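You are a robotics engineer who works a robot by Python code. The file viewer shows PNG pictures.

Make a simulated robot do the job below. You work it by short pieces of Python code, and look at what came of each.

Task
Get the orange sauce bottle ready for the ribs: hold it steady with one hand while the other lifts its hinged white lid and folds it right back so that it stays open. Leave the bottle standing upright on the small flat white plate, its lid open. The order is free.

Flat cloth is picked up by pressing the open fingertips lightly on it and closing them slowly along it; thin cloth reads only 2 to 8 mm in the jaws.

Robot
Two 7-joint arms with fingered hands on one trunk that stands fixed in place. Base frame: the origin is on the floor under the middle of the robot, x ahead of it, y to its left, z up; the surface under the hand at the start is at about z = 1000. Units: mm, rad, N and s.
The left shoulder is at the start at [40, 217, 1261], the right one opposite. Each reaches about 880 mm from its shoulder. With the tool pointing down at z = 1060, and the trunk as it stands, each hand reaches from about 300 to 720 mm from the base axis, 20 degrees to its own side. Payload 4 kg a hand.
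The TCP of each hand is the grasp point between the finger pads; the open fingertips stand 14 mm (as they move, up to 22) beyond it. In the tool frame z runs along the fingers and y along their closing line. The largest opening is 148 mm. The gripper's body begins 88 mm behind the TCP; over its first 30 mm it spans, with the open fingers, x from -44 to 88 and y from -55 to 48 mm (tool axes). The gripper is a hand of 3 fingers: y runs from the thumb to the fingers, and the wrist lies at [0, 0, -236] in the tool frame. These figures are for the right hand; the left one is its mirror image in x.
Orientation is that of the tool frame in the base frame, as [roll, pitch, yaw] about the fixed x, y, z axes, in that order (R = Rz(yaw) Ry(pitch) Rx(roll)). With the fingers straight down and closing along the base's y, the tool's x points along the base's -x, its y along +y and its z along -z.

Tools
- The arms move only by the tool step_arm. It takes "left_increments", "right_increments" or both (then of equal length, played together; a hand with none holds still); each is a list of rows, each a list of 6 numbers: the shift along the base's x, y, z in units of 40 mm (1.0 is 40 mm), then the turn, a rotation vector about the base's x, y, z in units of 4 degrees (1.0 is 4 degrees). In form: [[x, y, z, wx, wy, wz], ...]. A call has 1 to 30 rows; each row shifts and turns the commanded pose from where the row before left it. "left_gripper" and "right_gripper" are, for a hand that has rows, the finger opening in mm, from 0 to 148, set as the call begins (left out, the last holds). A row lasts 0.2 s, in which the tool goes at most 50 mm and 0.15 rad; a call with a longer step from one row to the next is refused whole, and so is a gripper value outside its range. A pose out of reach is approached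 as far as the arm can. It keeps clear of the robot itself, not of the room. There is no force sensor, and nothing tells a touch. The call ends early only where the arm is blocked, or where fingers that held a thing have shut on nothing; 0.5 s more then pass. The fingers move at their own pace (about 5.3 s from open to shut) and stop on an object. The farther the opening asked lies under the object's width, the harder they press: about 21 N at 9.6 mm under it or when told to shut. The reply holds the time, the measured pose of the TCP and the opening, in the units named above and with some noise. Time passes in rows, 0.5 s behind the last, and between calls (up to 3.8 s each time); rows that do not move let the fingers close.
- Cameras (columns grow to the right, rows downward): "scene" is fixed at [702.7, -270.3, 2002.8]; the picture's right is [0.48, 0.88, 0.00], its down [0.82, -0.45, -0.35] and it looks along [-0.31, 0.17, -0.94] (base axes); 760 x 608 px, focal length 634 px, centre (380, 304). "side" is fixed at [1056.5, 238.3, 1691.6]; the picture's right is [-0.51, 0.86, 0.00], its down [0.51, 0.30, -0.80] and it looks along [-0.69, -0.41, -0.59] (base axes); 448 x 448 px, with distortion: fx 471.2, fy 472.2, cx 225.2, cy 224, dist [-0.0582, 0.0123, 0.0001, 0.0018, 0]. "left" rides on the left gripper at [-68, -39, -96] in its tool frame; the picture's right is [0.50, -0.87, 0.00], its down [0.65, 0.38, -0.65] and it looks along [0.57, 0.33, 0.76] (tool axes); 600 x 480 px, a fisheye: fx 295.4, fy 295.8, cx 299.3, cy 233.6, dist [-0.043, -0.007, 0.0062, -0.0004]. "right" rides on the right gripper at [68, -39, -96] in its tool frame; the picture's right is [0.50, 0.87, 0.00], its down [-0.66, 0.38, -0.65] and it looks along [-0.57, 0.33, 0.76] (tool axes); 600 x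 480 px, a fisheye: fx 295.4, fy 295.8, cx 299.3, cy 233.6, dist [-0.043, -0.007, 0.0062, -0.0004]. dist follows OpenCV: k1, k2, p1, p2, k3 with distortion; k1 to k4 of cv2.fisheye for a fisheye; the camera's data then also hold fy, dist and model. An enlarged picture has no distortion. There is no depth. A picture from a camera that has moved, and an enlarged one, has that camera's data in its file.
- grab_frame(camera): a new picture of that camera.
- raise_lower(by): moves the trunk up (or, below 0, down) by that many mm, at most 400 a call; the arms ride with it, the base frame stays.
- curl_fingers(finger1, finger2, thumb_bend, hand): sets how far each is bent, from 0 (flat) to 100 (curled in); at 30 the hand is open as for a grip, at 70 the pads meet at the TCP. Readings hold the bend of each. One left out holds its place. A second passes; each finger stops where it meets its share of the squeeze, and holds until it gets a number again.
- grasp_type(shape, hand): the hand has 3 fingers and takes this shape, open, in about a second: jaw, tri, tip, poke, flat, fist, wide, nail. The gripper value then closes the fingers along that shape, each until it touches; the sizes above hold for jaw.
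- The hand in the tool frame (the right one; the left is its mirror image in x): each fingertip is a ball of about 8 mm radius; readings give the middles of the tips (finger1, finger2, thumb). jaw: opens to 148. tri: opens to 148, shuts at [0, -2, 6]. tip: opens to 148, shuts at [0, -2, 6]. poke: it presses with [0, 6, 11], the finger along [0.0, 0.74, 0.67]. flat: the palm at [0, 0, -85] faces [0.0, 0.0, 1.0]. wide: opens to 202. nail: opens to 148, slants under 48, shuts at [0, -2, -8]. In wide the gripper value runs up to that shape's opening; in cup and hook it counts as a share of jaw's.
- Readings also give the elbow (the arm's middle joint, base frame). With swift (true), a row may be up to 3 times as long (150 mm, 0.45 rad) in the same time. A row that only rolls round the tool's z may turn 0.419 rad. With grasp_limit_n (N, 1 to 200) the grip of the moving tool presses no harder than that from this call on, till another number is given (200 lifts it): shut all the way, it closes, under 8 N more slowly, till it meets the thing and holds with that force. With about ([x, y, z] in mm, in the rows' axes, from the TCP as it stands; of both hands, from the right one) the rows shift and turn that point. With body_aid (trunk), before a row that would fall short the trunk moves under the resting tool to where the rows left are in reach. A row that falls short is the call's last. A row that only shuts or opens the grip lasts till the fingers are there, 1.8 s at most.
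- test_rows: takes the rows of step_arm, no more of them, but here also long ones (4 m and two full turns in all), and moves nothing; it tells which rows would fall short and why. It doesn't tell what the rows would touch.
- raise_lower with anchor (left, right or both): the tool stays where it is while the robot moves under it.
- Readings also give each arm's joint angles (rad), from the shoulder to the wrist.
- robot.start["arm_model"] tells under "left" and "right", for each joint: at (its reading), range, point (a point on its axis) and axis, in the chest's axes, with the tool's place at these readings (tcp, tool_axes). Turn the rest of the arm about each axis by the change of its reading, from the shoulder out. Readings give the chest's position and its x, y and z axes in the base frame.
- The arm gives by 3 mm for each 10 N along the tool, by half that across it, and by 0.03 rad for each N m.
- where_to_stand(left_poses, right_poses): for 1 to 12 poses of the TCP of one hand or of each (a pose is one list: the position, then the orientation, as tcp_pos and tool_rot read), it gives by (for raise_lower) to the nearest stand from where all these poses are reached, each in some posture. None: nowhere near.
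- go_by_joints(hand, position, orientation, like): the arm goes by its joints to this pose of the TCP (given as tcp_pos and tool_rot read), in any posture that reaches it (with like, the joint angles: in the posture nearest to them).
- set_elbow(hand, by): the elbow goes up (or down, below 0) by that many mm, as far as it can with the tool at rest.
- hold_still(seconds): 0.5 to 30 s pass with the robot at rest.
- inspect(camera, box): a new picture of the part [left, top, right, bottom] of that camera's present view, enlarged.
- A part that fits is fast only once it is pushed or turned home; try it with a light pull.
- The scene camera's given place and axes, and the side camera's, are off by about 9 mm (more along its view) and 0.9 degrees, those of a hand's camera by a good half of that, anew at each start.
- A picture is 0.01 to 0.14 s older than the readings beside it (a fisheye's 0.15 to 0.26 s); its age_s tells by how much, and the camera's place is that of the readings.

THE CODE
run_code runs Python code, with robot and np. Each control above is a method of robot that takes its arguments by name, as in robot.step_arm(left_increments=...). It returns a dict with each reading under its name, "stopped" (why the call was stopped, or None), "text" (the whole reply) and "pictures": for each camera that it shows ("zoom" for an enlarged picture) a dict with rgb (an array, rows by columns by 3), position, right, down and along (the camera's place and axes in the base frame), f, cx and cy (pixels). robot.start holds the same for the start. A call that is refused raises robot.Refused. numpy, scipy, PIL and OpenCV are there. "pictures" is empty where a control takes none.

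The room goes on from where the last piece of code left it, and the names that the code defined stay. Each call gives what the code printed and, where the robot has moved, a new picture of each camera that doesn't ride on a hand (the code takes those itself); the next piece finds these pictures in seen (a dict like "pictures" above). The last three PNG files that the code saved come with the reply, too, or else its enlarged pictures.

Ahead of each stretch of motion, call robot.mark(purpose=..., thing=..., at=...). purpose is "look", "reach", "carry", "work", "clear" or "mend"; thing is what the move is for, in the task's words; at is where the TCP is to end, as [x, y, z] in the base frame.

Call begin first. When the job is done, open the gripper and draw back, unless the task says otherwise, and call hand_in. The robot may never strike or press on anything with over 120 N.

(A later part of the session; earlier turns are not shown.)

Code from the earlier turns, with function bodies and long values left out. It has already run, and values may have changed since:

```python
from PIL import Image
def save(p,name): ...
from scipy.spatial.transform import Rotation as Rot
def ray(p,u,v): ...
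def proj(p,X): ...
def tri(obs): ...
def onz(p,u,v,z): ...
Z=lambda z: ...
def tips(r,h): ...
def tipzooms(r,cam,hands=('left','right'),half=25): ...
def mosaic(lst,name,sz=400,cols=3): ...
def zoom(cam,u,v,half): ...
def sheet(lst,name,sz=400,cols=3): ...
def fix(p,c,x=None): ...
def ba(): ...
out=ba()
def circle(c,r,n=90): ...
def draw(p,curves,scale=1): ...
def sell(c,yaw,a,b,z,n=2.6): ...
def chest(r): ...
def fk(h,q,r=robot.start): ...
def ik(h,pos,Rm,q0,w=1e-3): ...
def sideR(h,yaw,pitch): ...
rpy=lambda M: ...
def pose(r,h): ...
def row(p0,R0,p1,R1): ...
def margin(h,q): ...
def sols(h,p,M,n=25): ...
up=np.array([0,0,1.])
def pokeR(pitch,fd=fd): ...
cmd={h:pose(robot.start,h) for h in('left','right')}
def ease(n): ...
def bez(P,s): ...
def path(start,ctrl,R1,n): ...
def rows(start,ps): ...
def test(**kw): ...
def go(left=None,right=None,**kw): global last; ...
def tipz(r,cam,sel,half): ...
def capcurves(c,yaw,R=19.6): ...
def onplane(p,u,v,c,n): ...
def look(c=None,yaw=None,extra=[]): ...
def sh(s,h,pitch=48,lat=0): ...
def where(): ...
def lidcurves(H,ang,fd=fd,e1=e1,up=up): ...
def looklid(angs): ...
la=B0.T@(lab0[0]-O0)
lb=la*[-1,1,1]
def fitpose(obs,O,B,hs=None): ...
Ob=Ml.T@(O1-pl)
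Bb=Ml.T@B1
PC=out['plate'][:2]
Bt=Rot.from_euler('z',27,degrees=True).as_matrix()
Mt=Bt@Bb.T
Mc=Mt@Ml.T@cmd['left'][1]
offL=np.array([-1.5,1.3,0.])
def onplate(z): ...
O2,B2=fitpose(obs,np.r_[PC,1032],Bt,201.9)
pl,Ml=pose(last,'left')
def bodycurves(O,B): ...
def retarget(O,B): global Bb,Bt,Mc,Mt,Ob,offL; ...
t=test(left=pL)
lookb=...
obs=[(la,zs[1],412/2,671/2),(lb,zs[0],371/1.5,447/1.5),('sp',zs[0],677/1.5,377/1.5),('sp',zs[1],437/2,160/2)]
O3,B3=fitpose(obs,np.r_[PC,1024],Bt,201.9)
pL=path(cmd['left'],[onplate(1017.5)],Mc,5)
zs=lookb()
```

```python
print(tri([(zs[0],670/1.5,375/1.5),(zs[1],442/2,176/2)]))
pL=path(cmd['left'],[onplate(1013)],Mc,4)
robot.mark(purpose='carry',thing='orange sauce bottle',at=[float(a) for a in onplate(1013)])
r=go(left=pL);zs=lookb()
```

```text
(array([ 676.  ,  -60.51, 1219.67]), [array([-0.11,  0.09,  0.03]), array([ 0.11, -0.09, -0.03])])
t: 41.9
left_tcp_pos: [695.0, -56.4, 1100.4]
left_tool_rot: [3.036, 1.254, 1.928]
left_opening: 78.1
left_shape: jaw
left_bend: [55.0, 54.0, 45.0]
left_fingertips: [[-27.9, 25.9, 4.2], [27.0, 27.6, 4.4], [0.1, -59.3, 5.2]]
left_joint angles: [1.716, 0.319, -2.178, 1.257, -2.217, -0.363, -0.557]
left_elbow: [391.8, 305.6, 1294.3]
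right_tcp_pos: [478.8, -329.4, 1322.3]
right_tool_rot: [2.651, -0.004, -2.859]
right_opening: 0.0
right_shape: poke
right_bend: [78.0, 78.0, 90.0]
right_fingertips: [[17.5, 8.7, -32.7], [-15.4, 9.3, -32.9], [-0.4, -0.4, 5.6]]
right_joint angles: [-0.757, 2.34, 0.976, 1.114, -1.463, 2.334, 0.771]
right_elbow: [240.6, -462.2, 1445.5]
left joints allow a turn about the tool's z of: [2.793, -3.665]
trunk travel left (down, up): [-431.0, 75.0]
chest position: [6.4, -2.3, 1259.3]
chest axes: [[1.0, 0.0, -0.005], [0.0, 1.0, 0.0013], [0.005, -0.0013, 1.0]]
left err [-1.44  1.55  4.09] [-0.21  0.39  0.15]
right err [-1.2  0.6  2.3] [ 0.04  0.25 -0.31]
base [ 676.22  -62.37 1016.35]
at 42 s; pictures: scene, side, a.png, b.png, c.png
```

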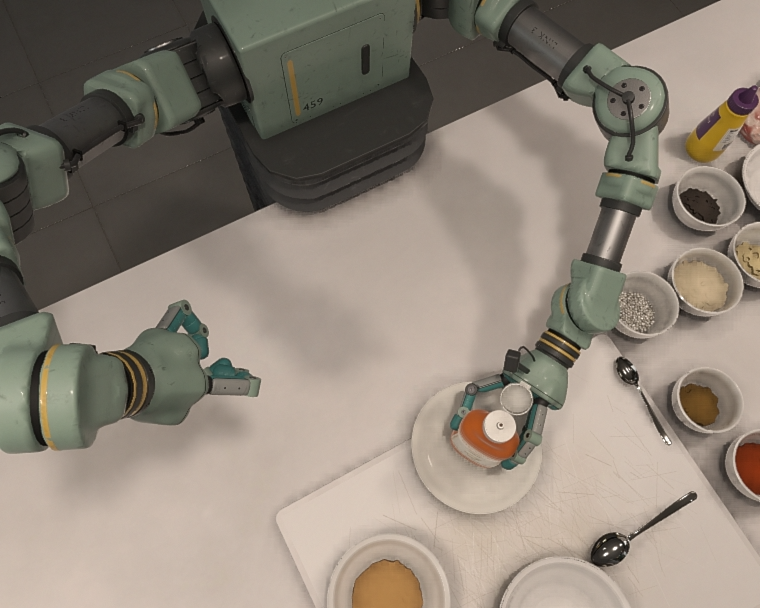

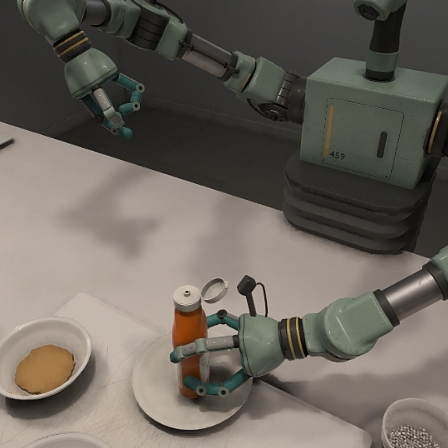

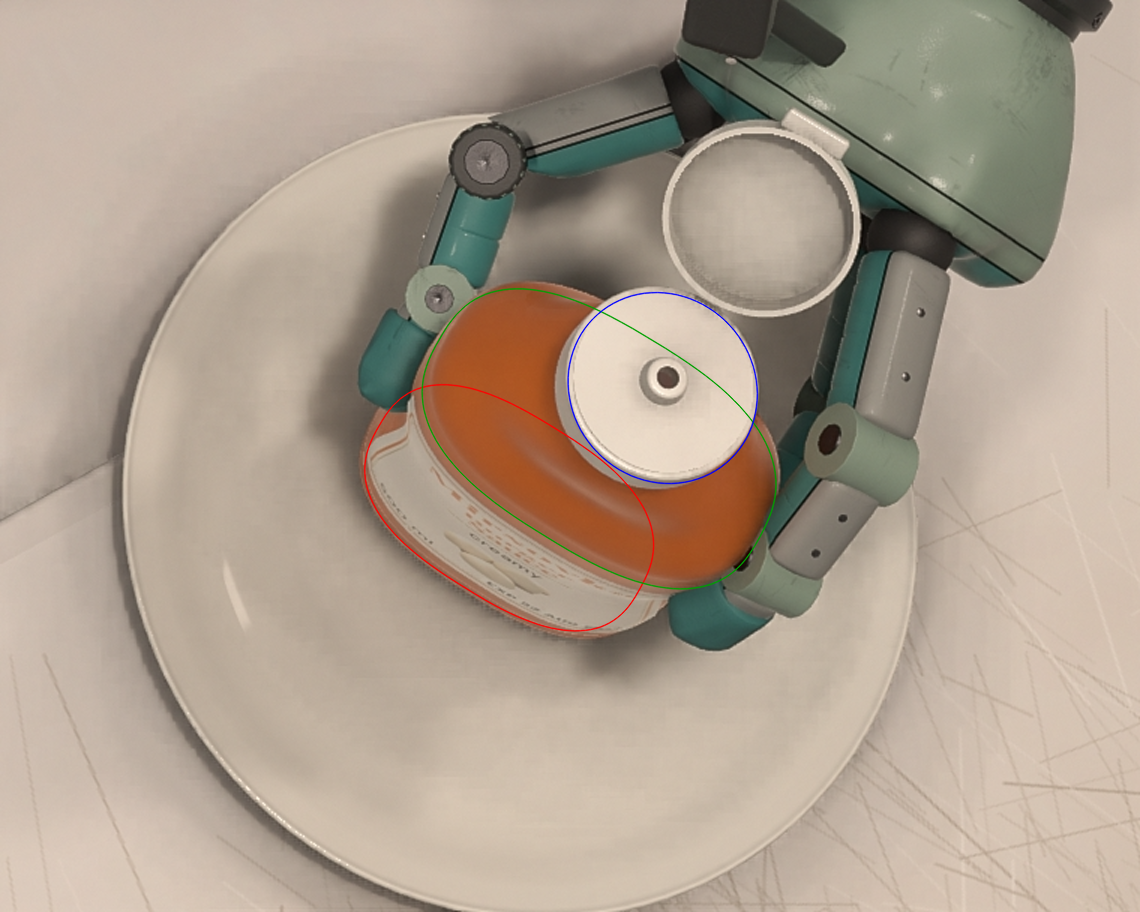

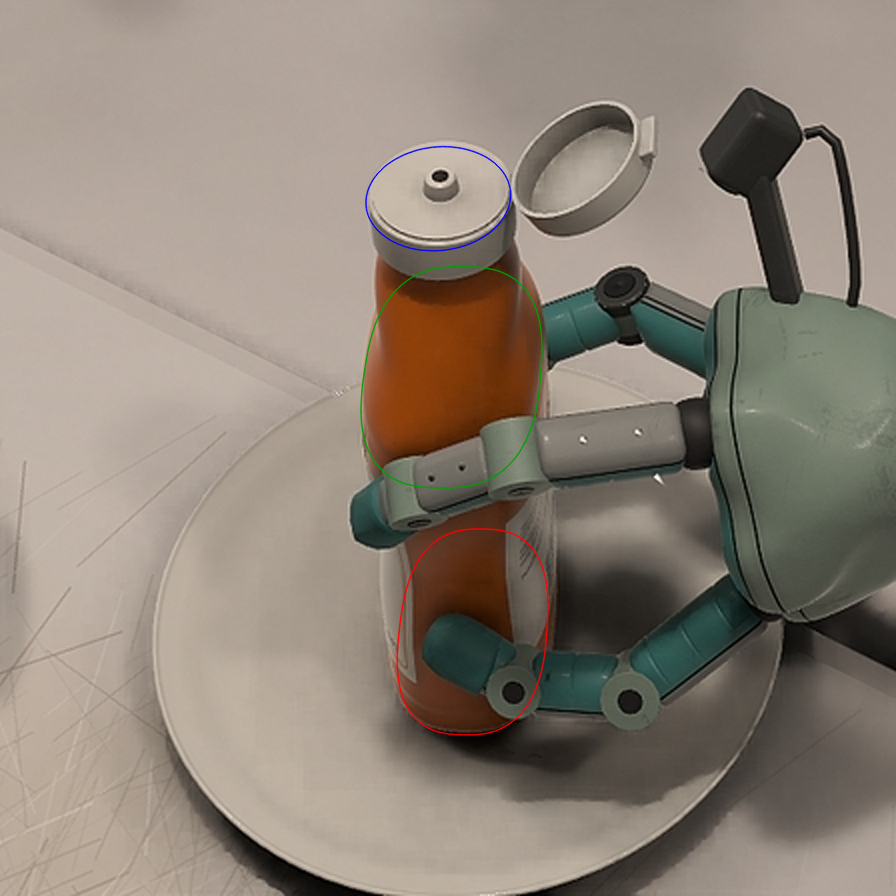

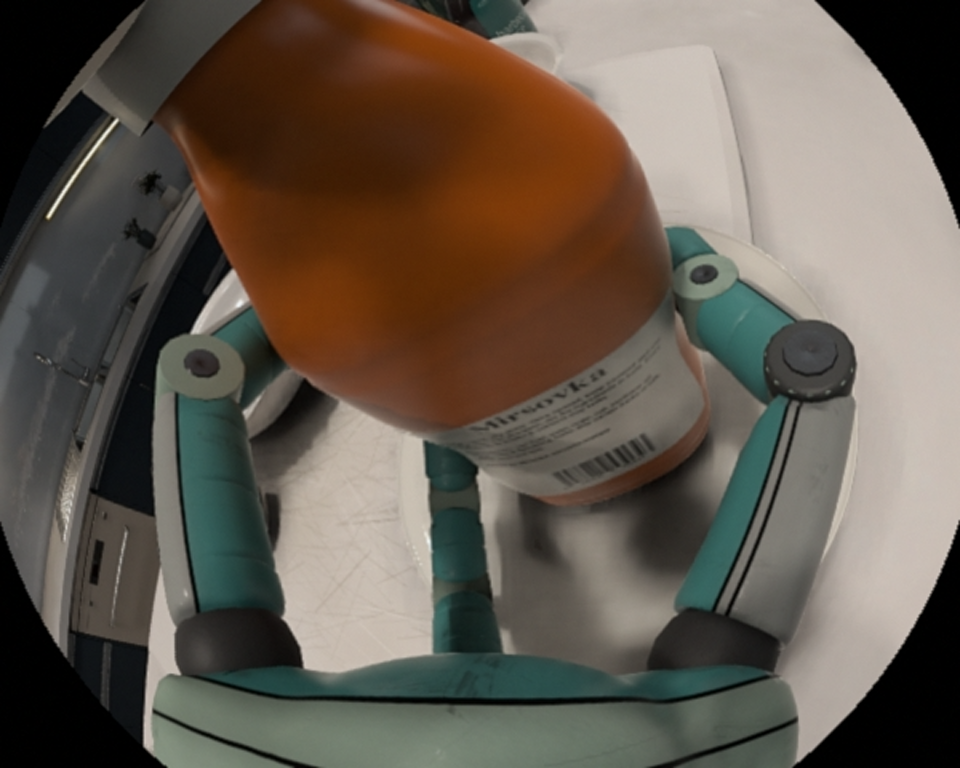

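```python
robot.mark(purpose='clear',thing='orange sauce bottle',at=[float(a) for a in onplate(1017)])
pL=path(cmd['left'],[onplate(1015.5)],Mc,6)
r=go(left=pL,left_gripper=110);zs=lookb()
```

```text
t: 44.9
left_tcp_pos: [694.0, -55.9, 1099.5]
left_tool_rot: [3.033, 1.255, 1.927]
left_opening: 110.1
left_shape: jaw
left_bend: [40.0, 40.0, 40.0]
left_fingertips: [[-54.1, 31.7, 5.3], [53.3, 32.0, 6.1], [-0.4, -63.1, 6.2]]
left_joint angles: [1.714, 0.318, -2.18, 1.251, -2.217, -0.368, -0.553]
left_elbow: [392.8, 306.6, 1294.5]
right_tcp_pos: [478.9, -329.3, 1322.3]
right_tool_rot: [2.651, -0.005, -2.859]
right_opening: 0.0
right_shape: poke
right_bend: [78.0, 78.0, 90.0]
right_fingertips: [[17.5, 8.7, -32.7], [-15.4, 9.3, -32.9], [-0.4, -0.4, 5.6]]
right_joint angles: [-0.757, 2.34, 0.976, 1.114, -1.463, 2.334, 0.771]
right_elbow: [237.2, -462.7, 1445.6]
left joints allow a turn about the tool's z of: [2.793, -3.665]
trunk travel left (down, up): [-431.0, 75.0]
chest position: [6.4, -2.2, 1259.3]
chest axes: [[1.0, 0.0, -0.005], [0.0, 1.0, 0.0012], [0.005, -0.0012, 1.0]]
left err [-2.44  2.05  0.69] [-0.24  0.32  0.25]
right err [-1.1  0.7  2.3] [ 0.02  0.31 -0.31]
base [ 675.33  -61.96 1015.43]
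at 45 s; pictures: scene, side, a.png, b.png, c.png
```

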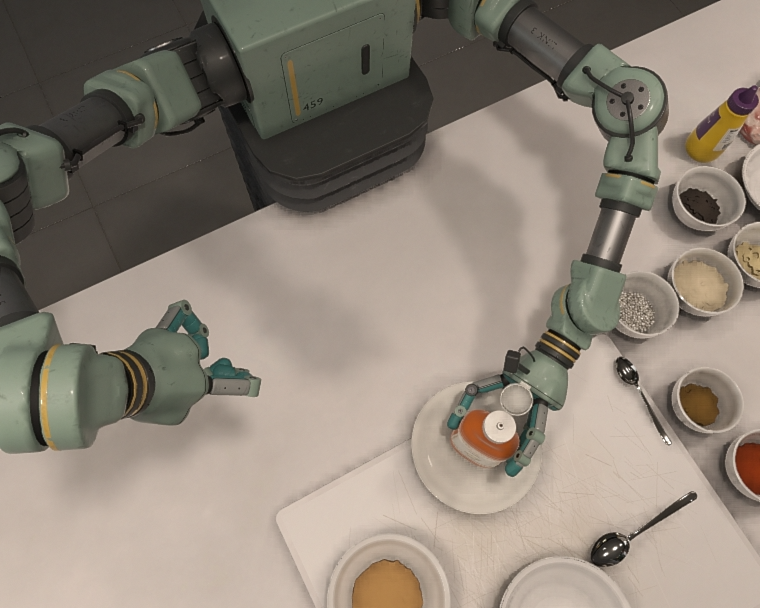

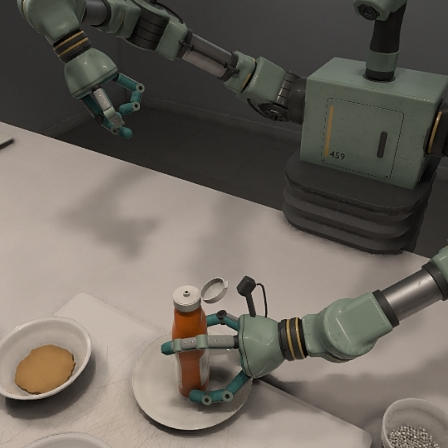

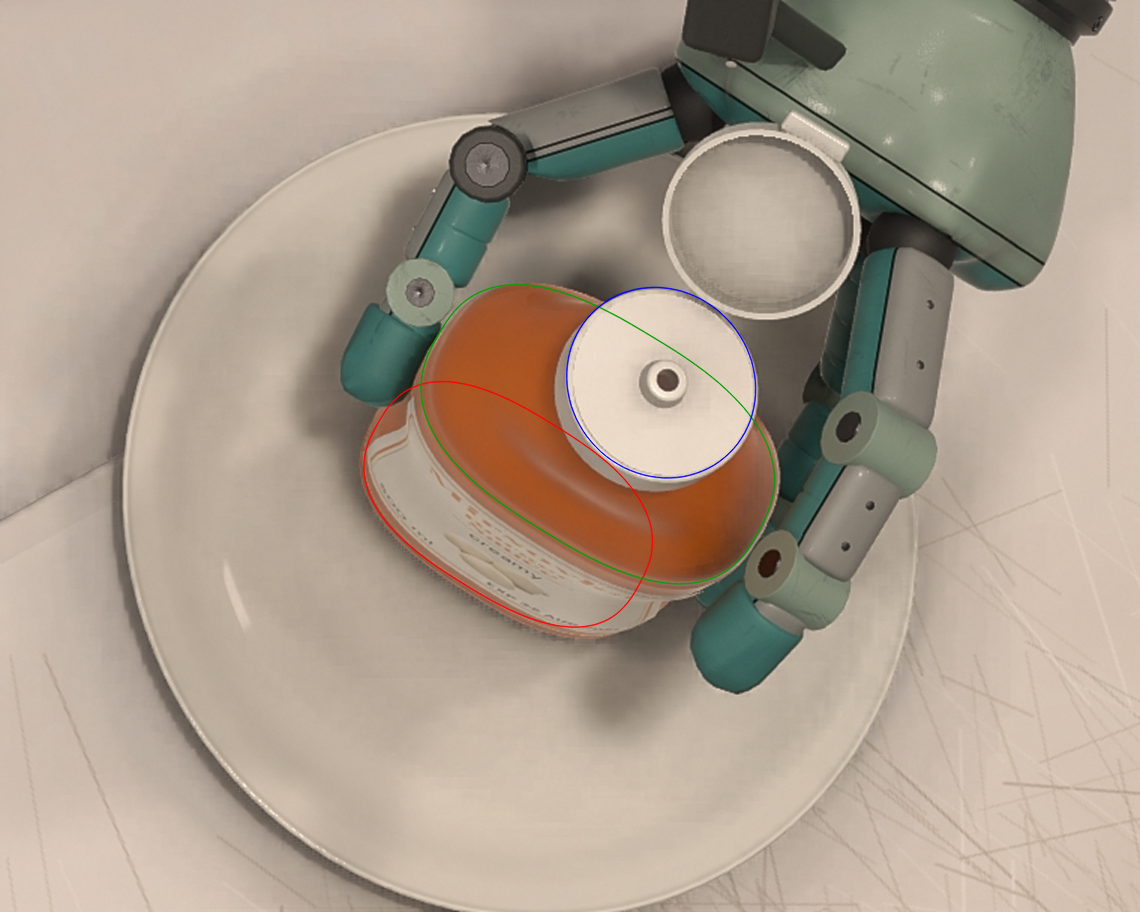

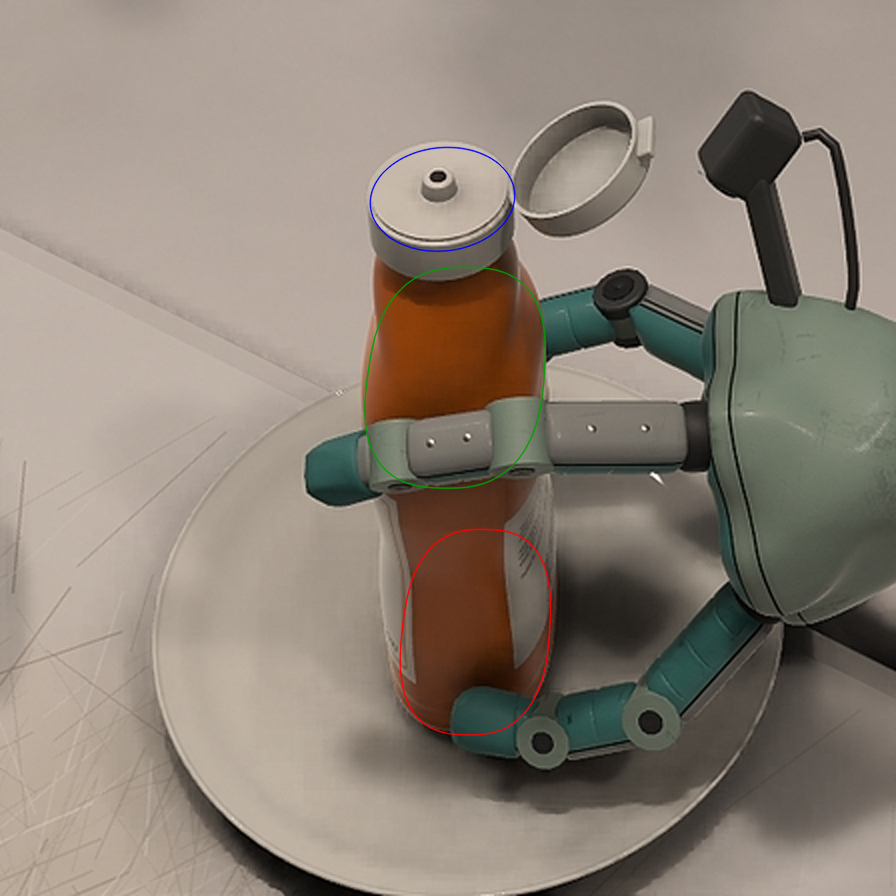

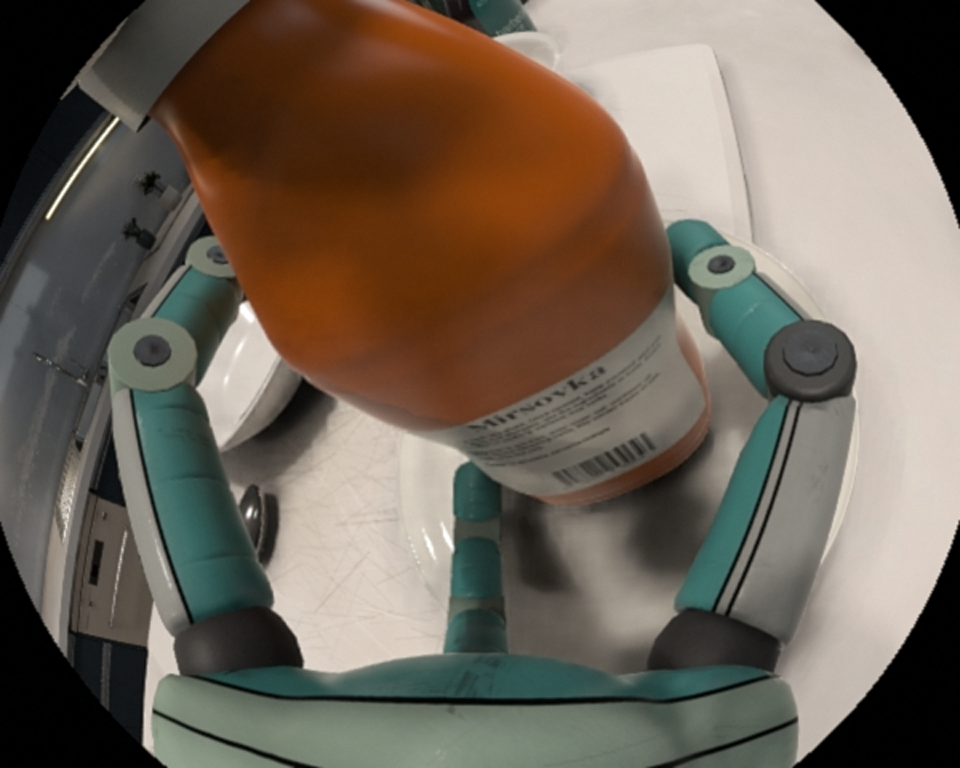

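```python
p0,M0=cmd['left'];zL=M0[:,2]
pre=[(p0+up*1.5,M0),(p0+up*3.5-zL*0.5,M0),(p0+up*5.5-zL*2.5,M0)]
endL=p0-zL*150+up*90+np.array([-30,0,0])
pL=pre+path(pre[-1],[p0-zL*45+up*10,p0-zL*125+up*15,endL],M0,14)
t=test(left=pL);print(t)
q=np.array(last['left_joint angles'])
for p,M in pL[::4]:
    q,e=ik('left',p,M,q,1e-2);print(p.round(),fk('left',q)[0][3].round())
if t.startswith('every'):
    robot.mark(purpose='clear',thing='orange sauce bottle',at=[float(a) for a in endL])
    r=go(left=pL,left_gripper=140)
    zs=[]
    for cam,half,nm,sc in(('scene',75,'a.png',1.5),('side',85,'b.png',2)):
        u,v=proj(fix(robot.start['pictures'][cam],cam),np.r_[PC,1110])[0]
        z=fix(zoom(cam,u,v,half),cam);zs.append(z);Image.fromarray(draw(z,[],sc)).save(nm)
    Lp=robot.grab_frame(camera='left')['pictures']['left'];Image.fromarray(draw(Lp,[],1.6)).save('c.png')
```

```text
every row is in reach
left fingertips at the last pose, as now bent (base frame): [[637.0, 65.0, 1286.0], [626.0, 96.0, 1184.0], [547.0, 39.0, 1231.0]]
[ 696.  -58. 1100.] [ 396.  297. 1293.]
[ 690.  -45. 1110.] [ 392.  312. 1302.]
[ 666.   -1. 1136.] [ 371.  361. 1328.]
[ 629.   48. 1186.] [ 331.  409. 1373.]
[ 602.   69. 1235.] [ 297.  427. 1416.]
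t: 49.0
left_tcp_pos: [600.3, 73.2, 1234.9]
left_tool_rot: [3.036, 1.256, 1.927]
left_opening: 139.3
left_shape: jaw
left_bend: [32.0, 32.0, 32.0]
left_fingertips: [[-67.9, 39.0, 6.5], [66.6, 39.8, 6.0], [0.2, -78.0, 5.3]]
left_joint angles: [2.208, 0.688, -2.41, 1.766, -2.265, -0.386, -0.403]
left_elbow: [288.5, 430.9, 1419.3]
right_tcp_pos: [479.2, -328.8, 1321.5]
right_tool_rot: [2.651, -0.005, -2.859]
right_opening: 0.0
right_shape: poke
right_bend: [78.0, 78.0, 90.0]
right_fingertips: [[17.5, 8.7, -32.7], [-15.4, 9.3, -32.9], [-0.4, -0.4, 5.6]]
right_joint angles: [-0.759, 2.342, 0.974, 1.108, -1.463, 2.335, 0.768]
right_elbow: [239.3, -462.6, 1445.3]
left joints allow a turn about the tool's z of: [2.967, -3.491]
trunk travel left (down, up): [-431.0, 75.0]
chest position: [5.6, -1.0, 1260.5]
chest axes: [[1.0, 0.0, -0.0045], [0.0, 1.0, 0.0005], [0.0045, -0.0005, 1.0]]
left err [-1.78  3.89 -0.4 ] [-0.32  0.35  0.09]
right err [-0.8  1.2  1.5] [ 0.02  0.31 -0.31]
at 49 s; pictures: scene, side, a.png, b.png, c.png
```

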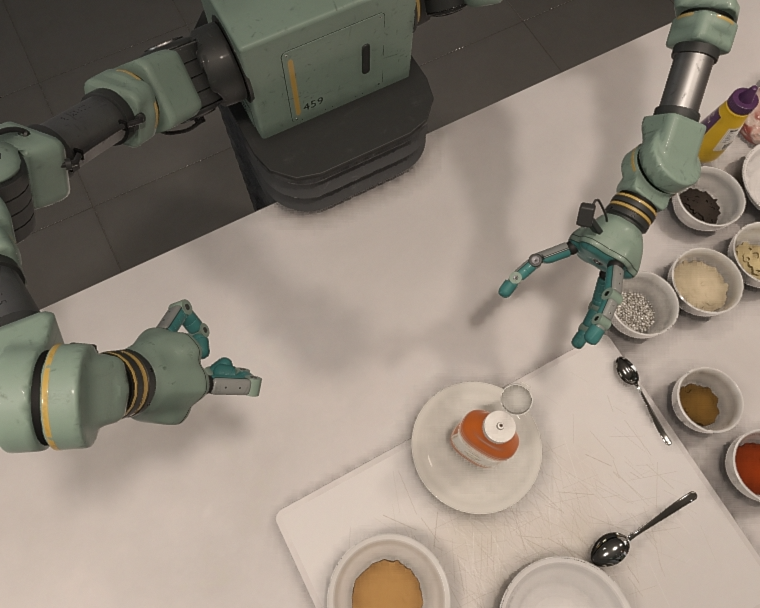

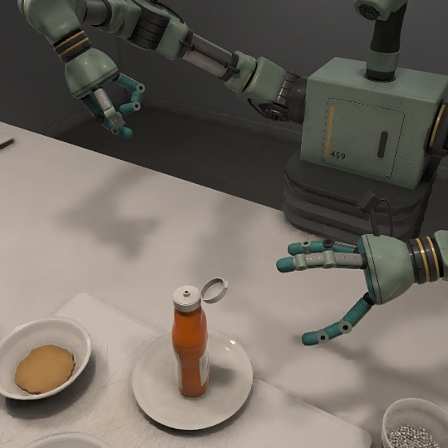

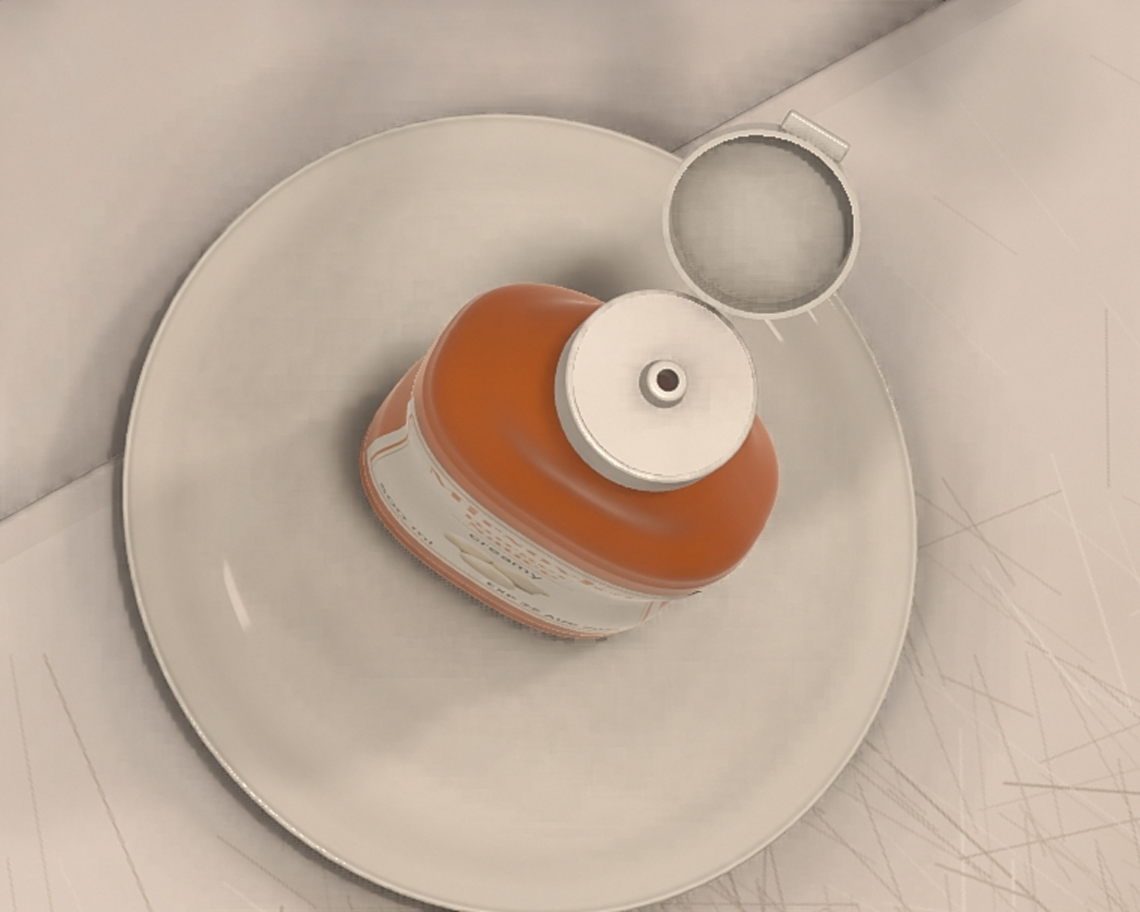

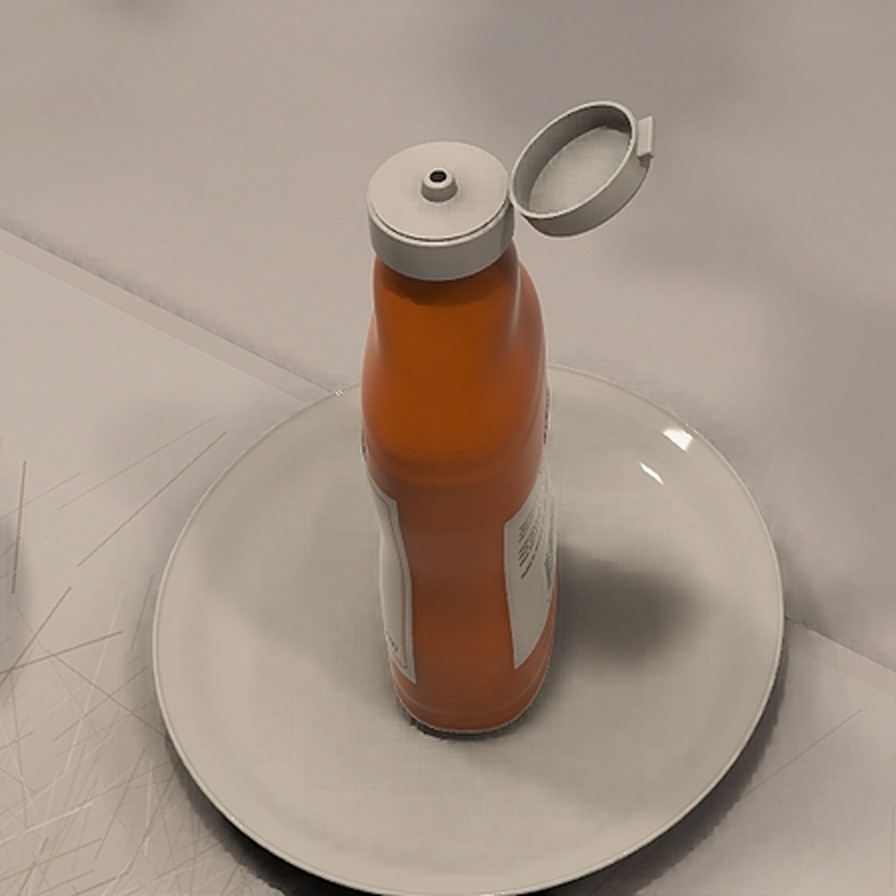

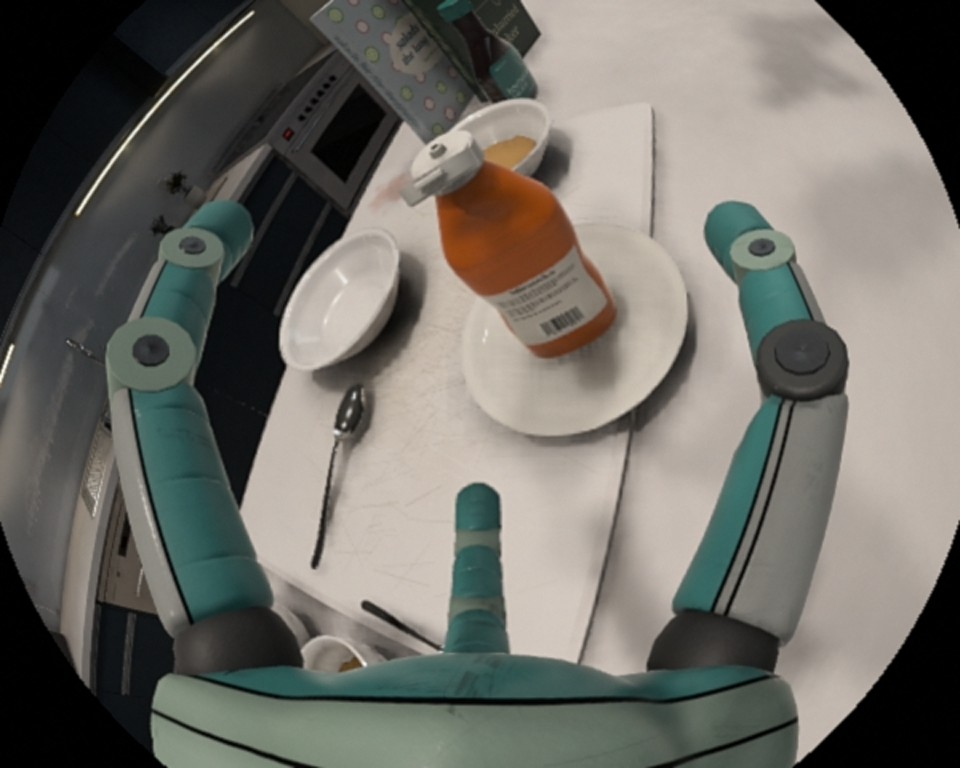

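```python
robot.mark(purpose='clear',thing='hinged white lid of the orange sauce bottle',at=[float(a) for a in cmd['right'][0]])
r=robot.grasp_type(shape='jaw',hand='right');print(r['right_opening'],r['left_opening'])
obs=[(la,zs[1],415/2,683/2),(lb,zs[0],365/1.5,448/1.5),('sp',zs[0],667/1.5,380/1.5),('sp',zs[1],438/2,177/2)]
O4,B4=fitpose(obs,np.r_[PC,1017],Bt,201.9);print(O4,PC,np.degrees(np.arccos(B4[2,2])))
X,e=tri([(zs[0],851/1.5,146/1.5),(zs[1],651/2,152/2)]);d=B4.T@(X-O4)-[0,19.6,196];print('lid angle',np.degrees(np.arctan2(d[2],-d[1]))-3.3)
save(zoom('side',195,345,90),'a.png')
```

```text
140.2 139.3
res 0.16023083647718295 hs 201.0 rot [-0.01  0.19 -0.52]
[ 675.95  -61.85 1017.19] [677.21 -62.05] 0.188459885817348
lid angle 144.75904826650267
at 50 s; pictures: scene, side, a.png
```

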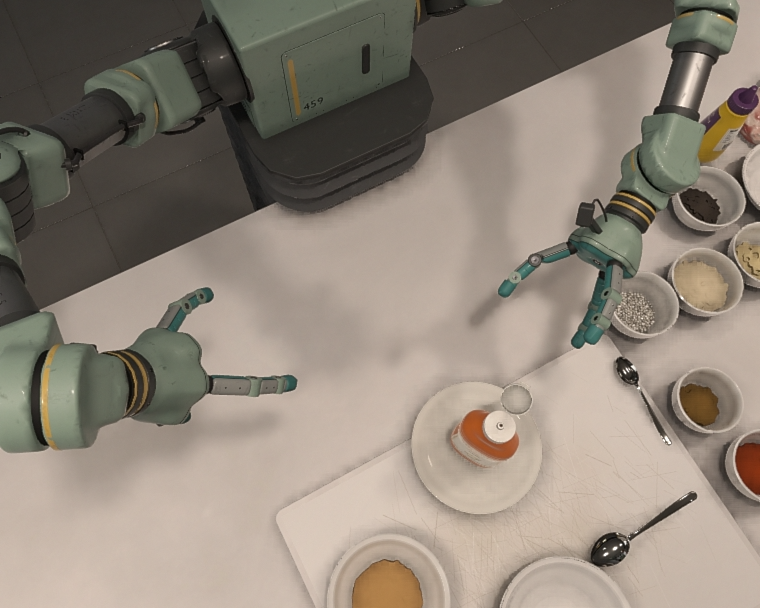

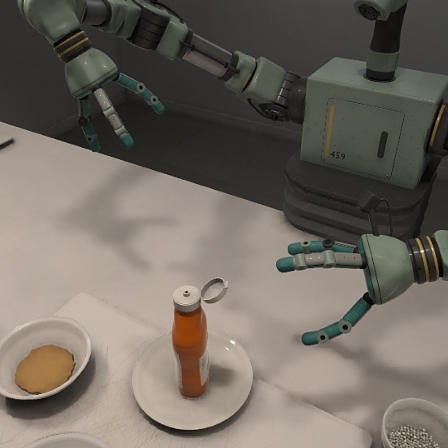

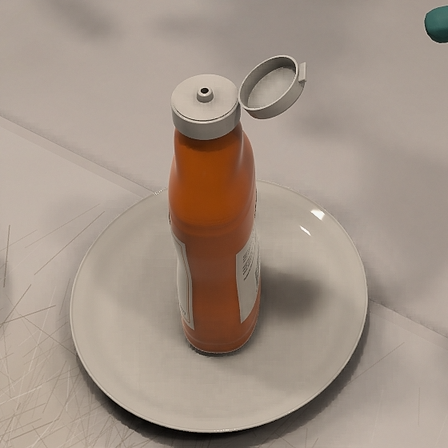

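Request:
hand_in()

```text
Handed in.
```

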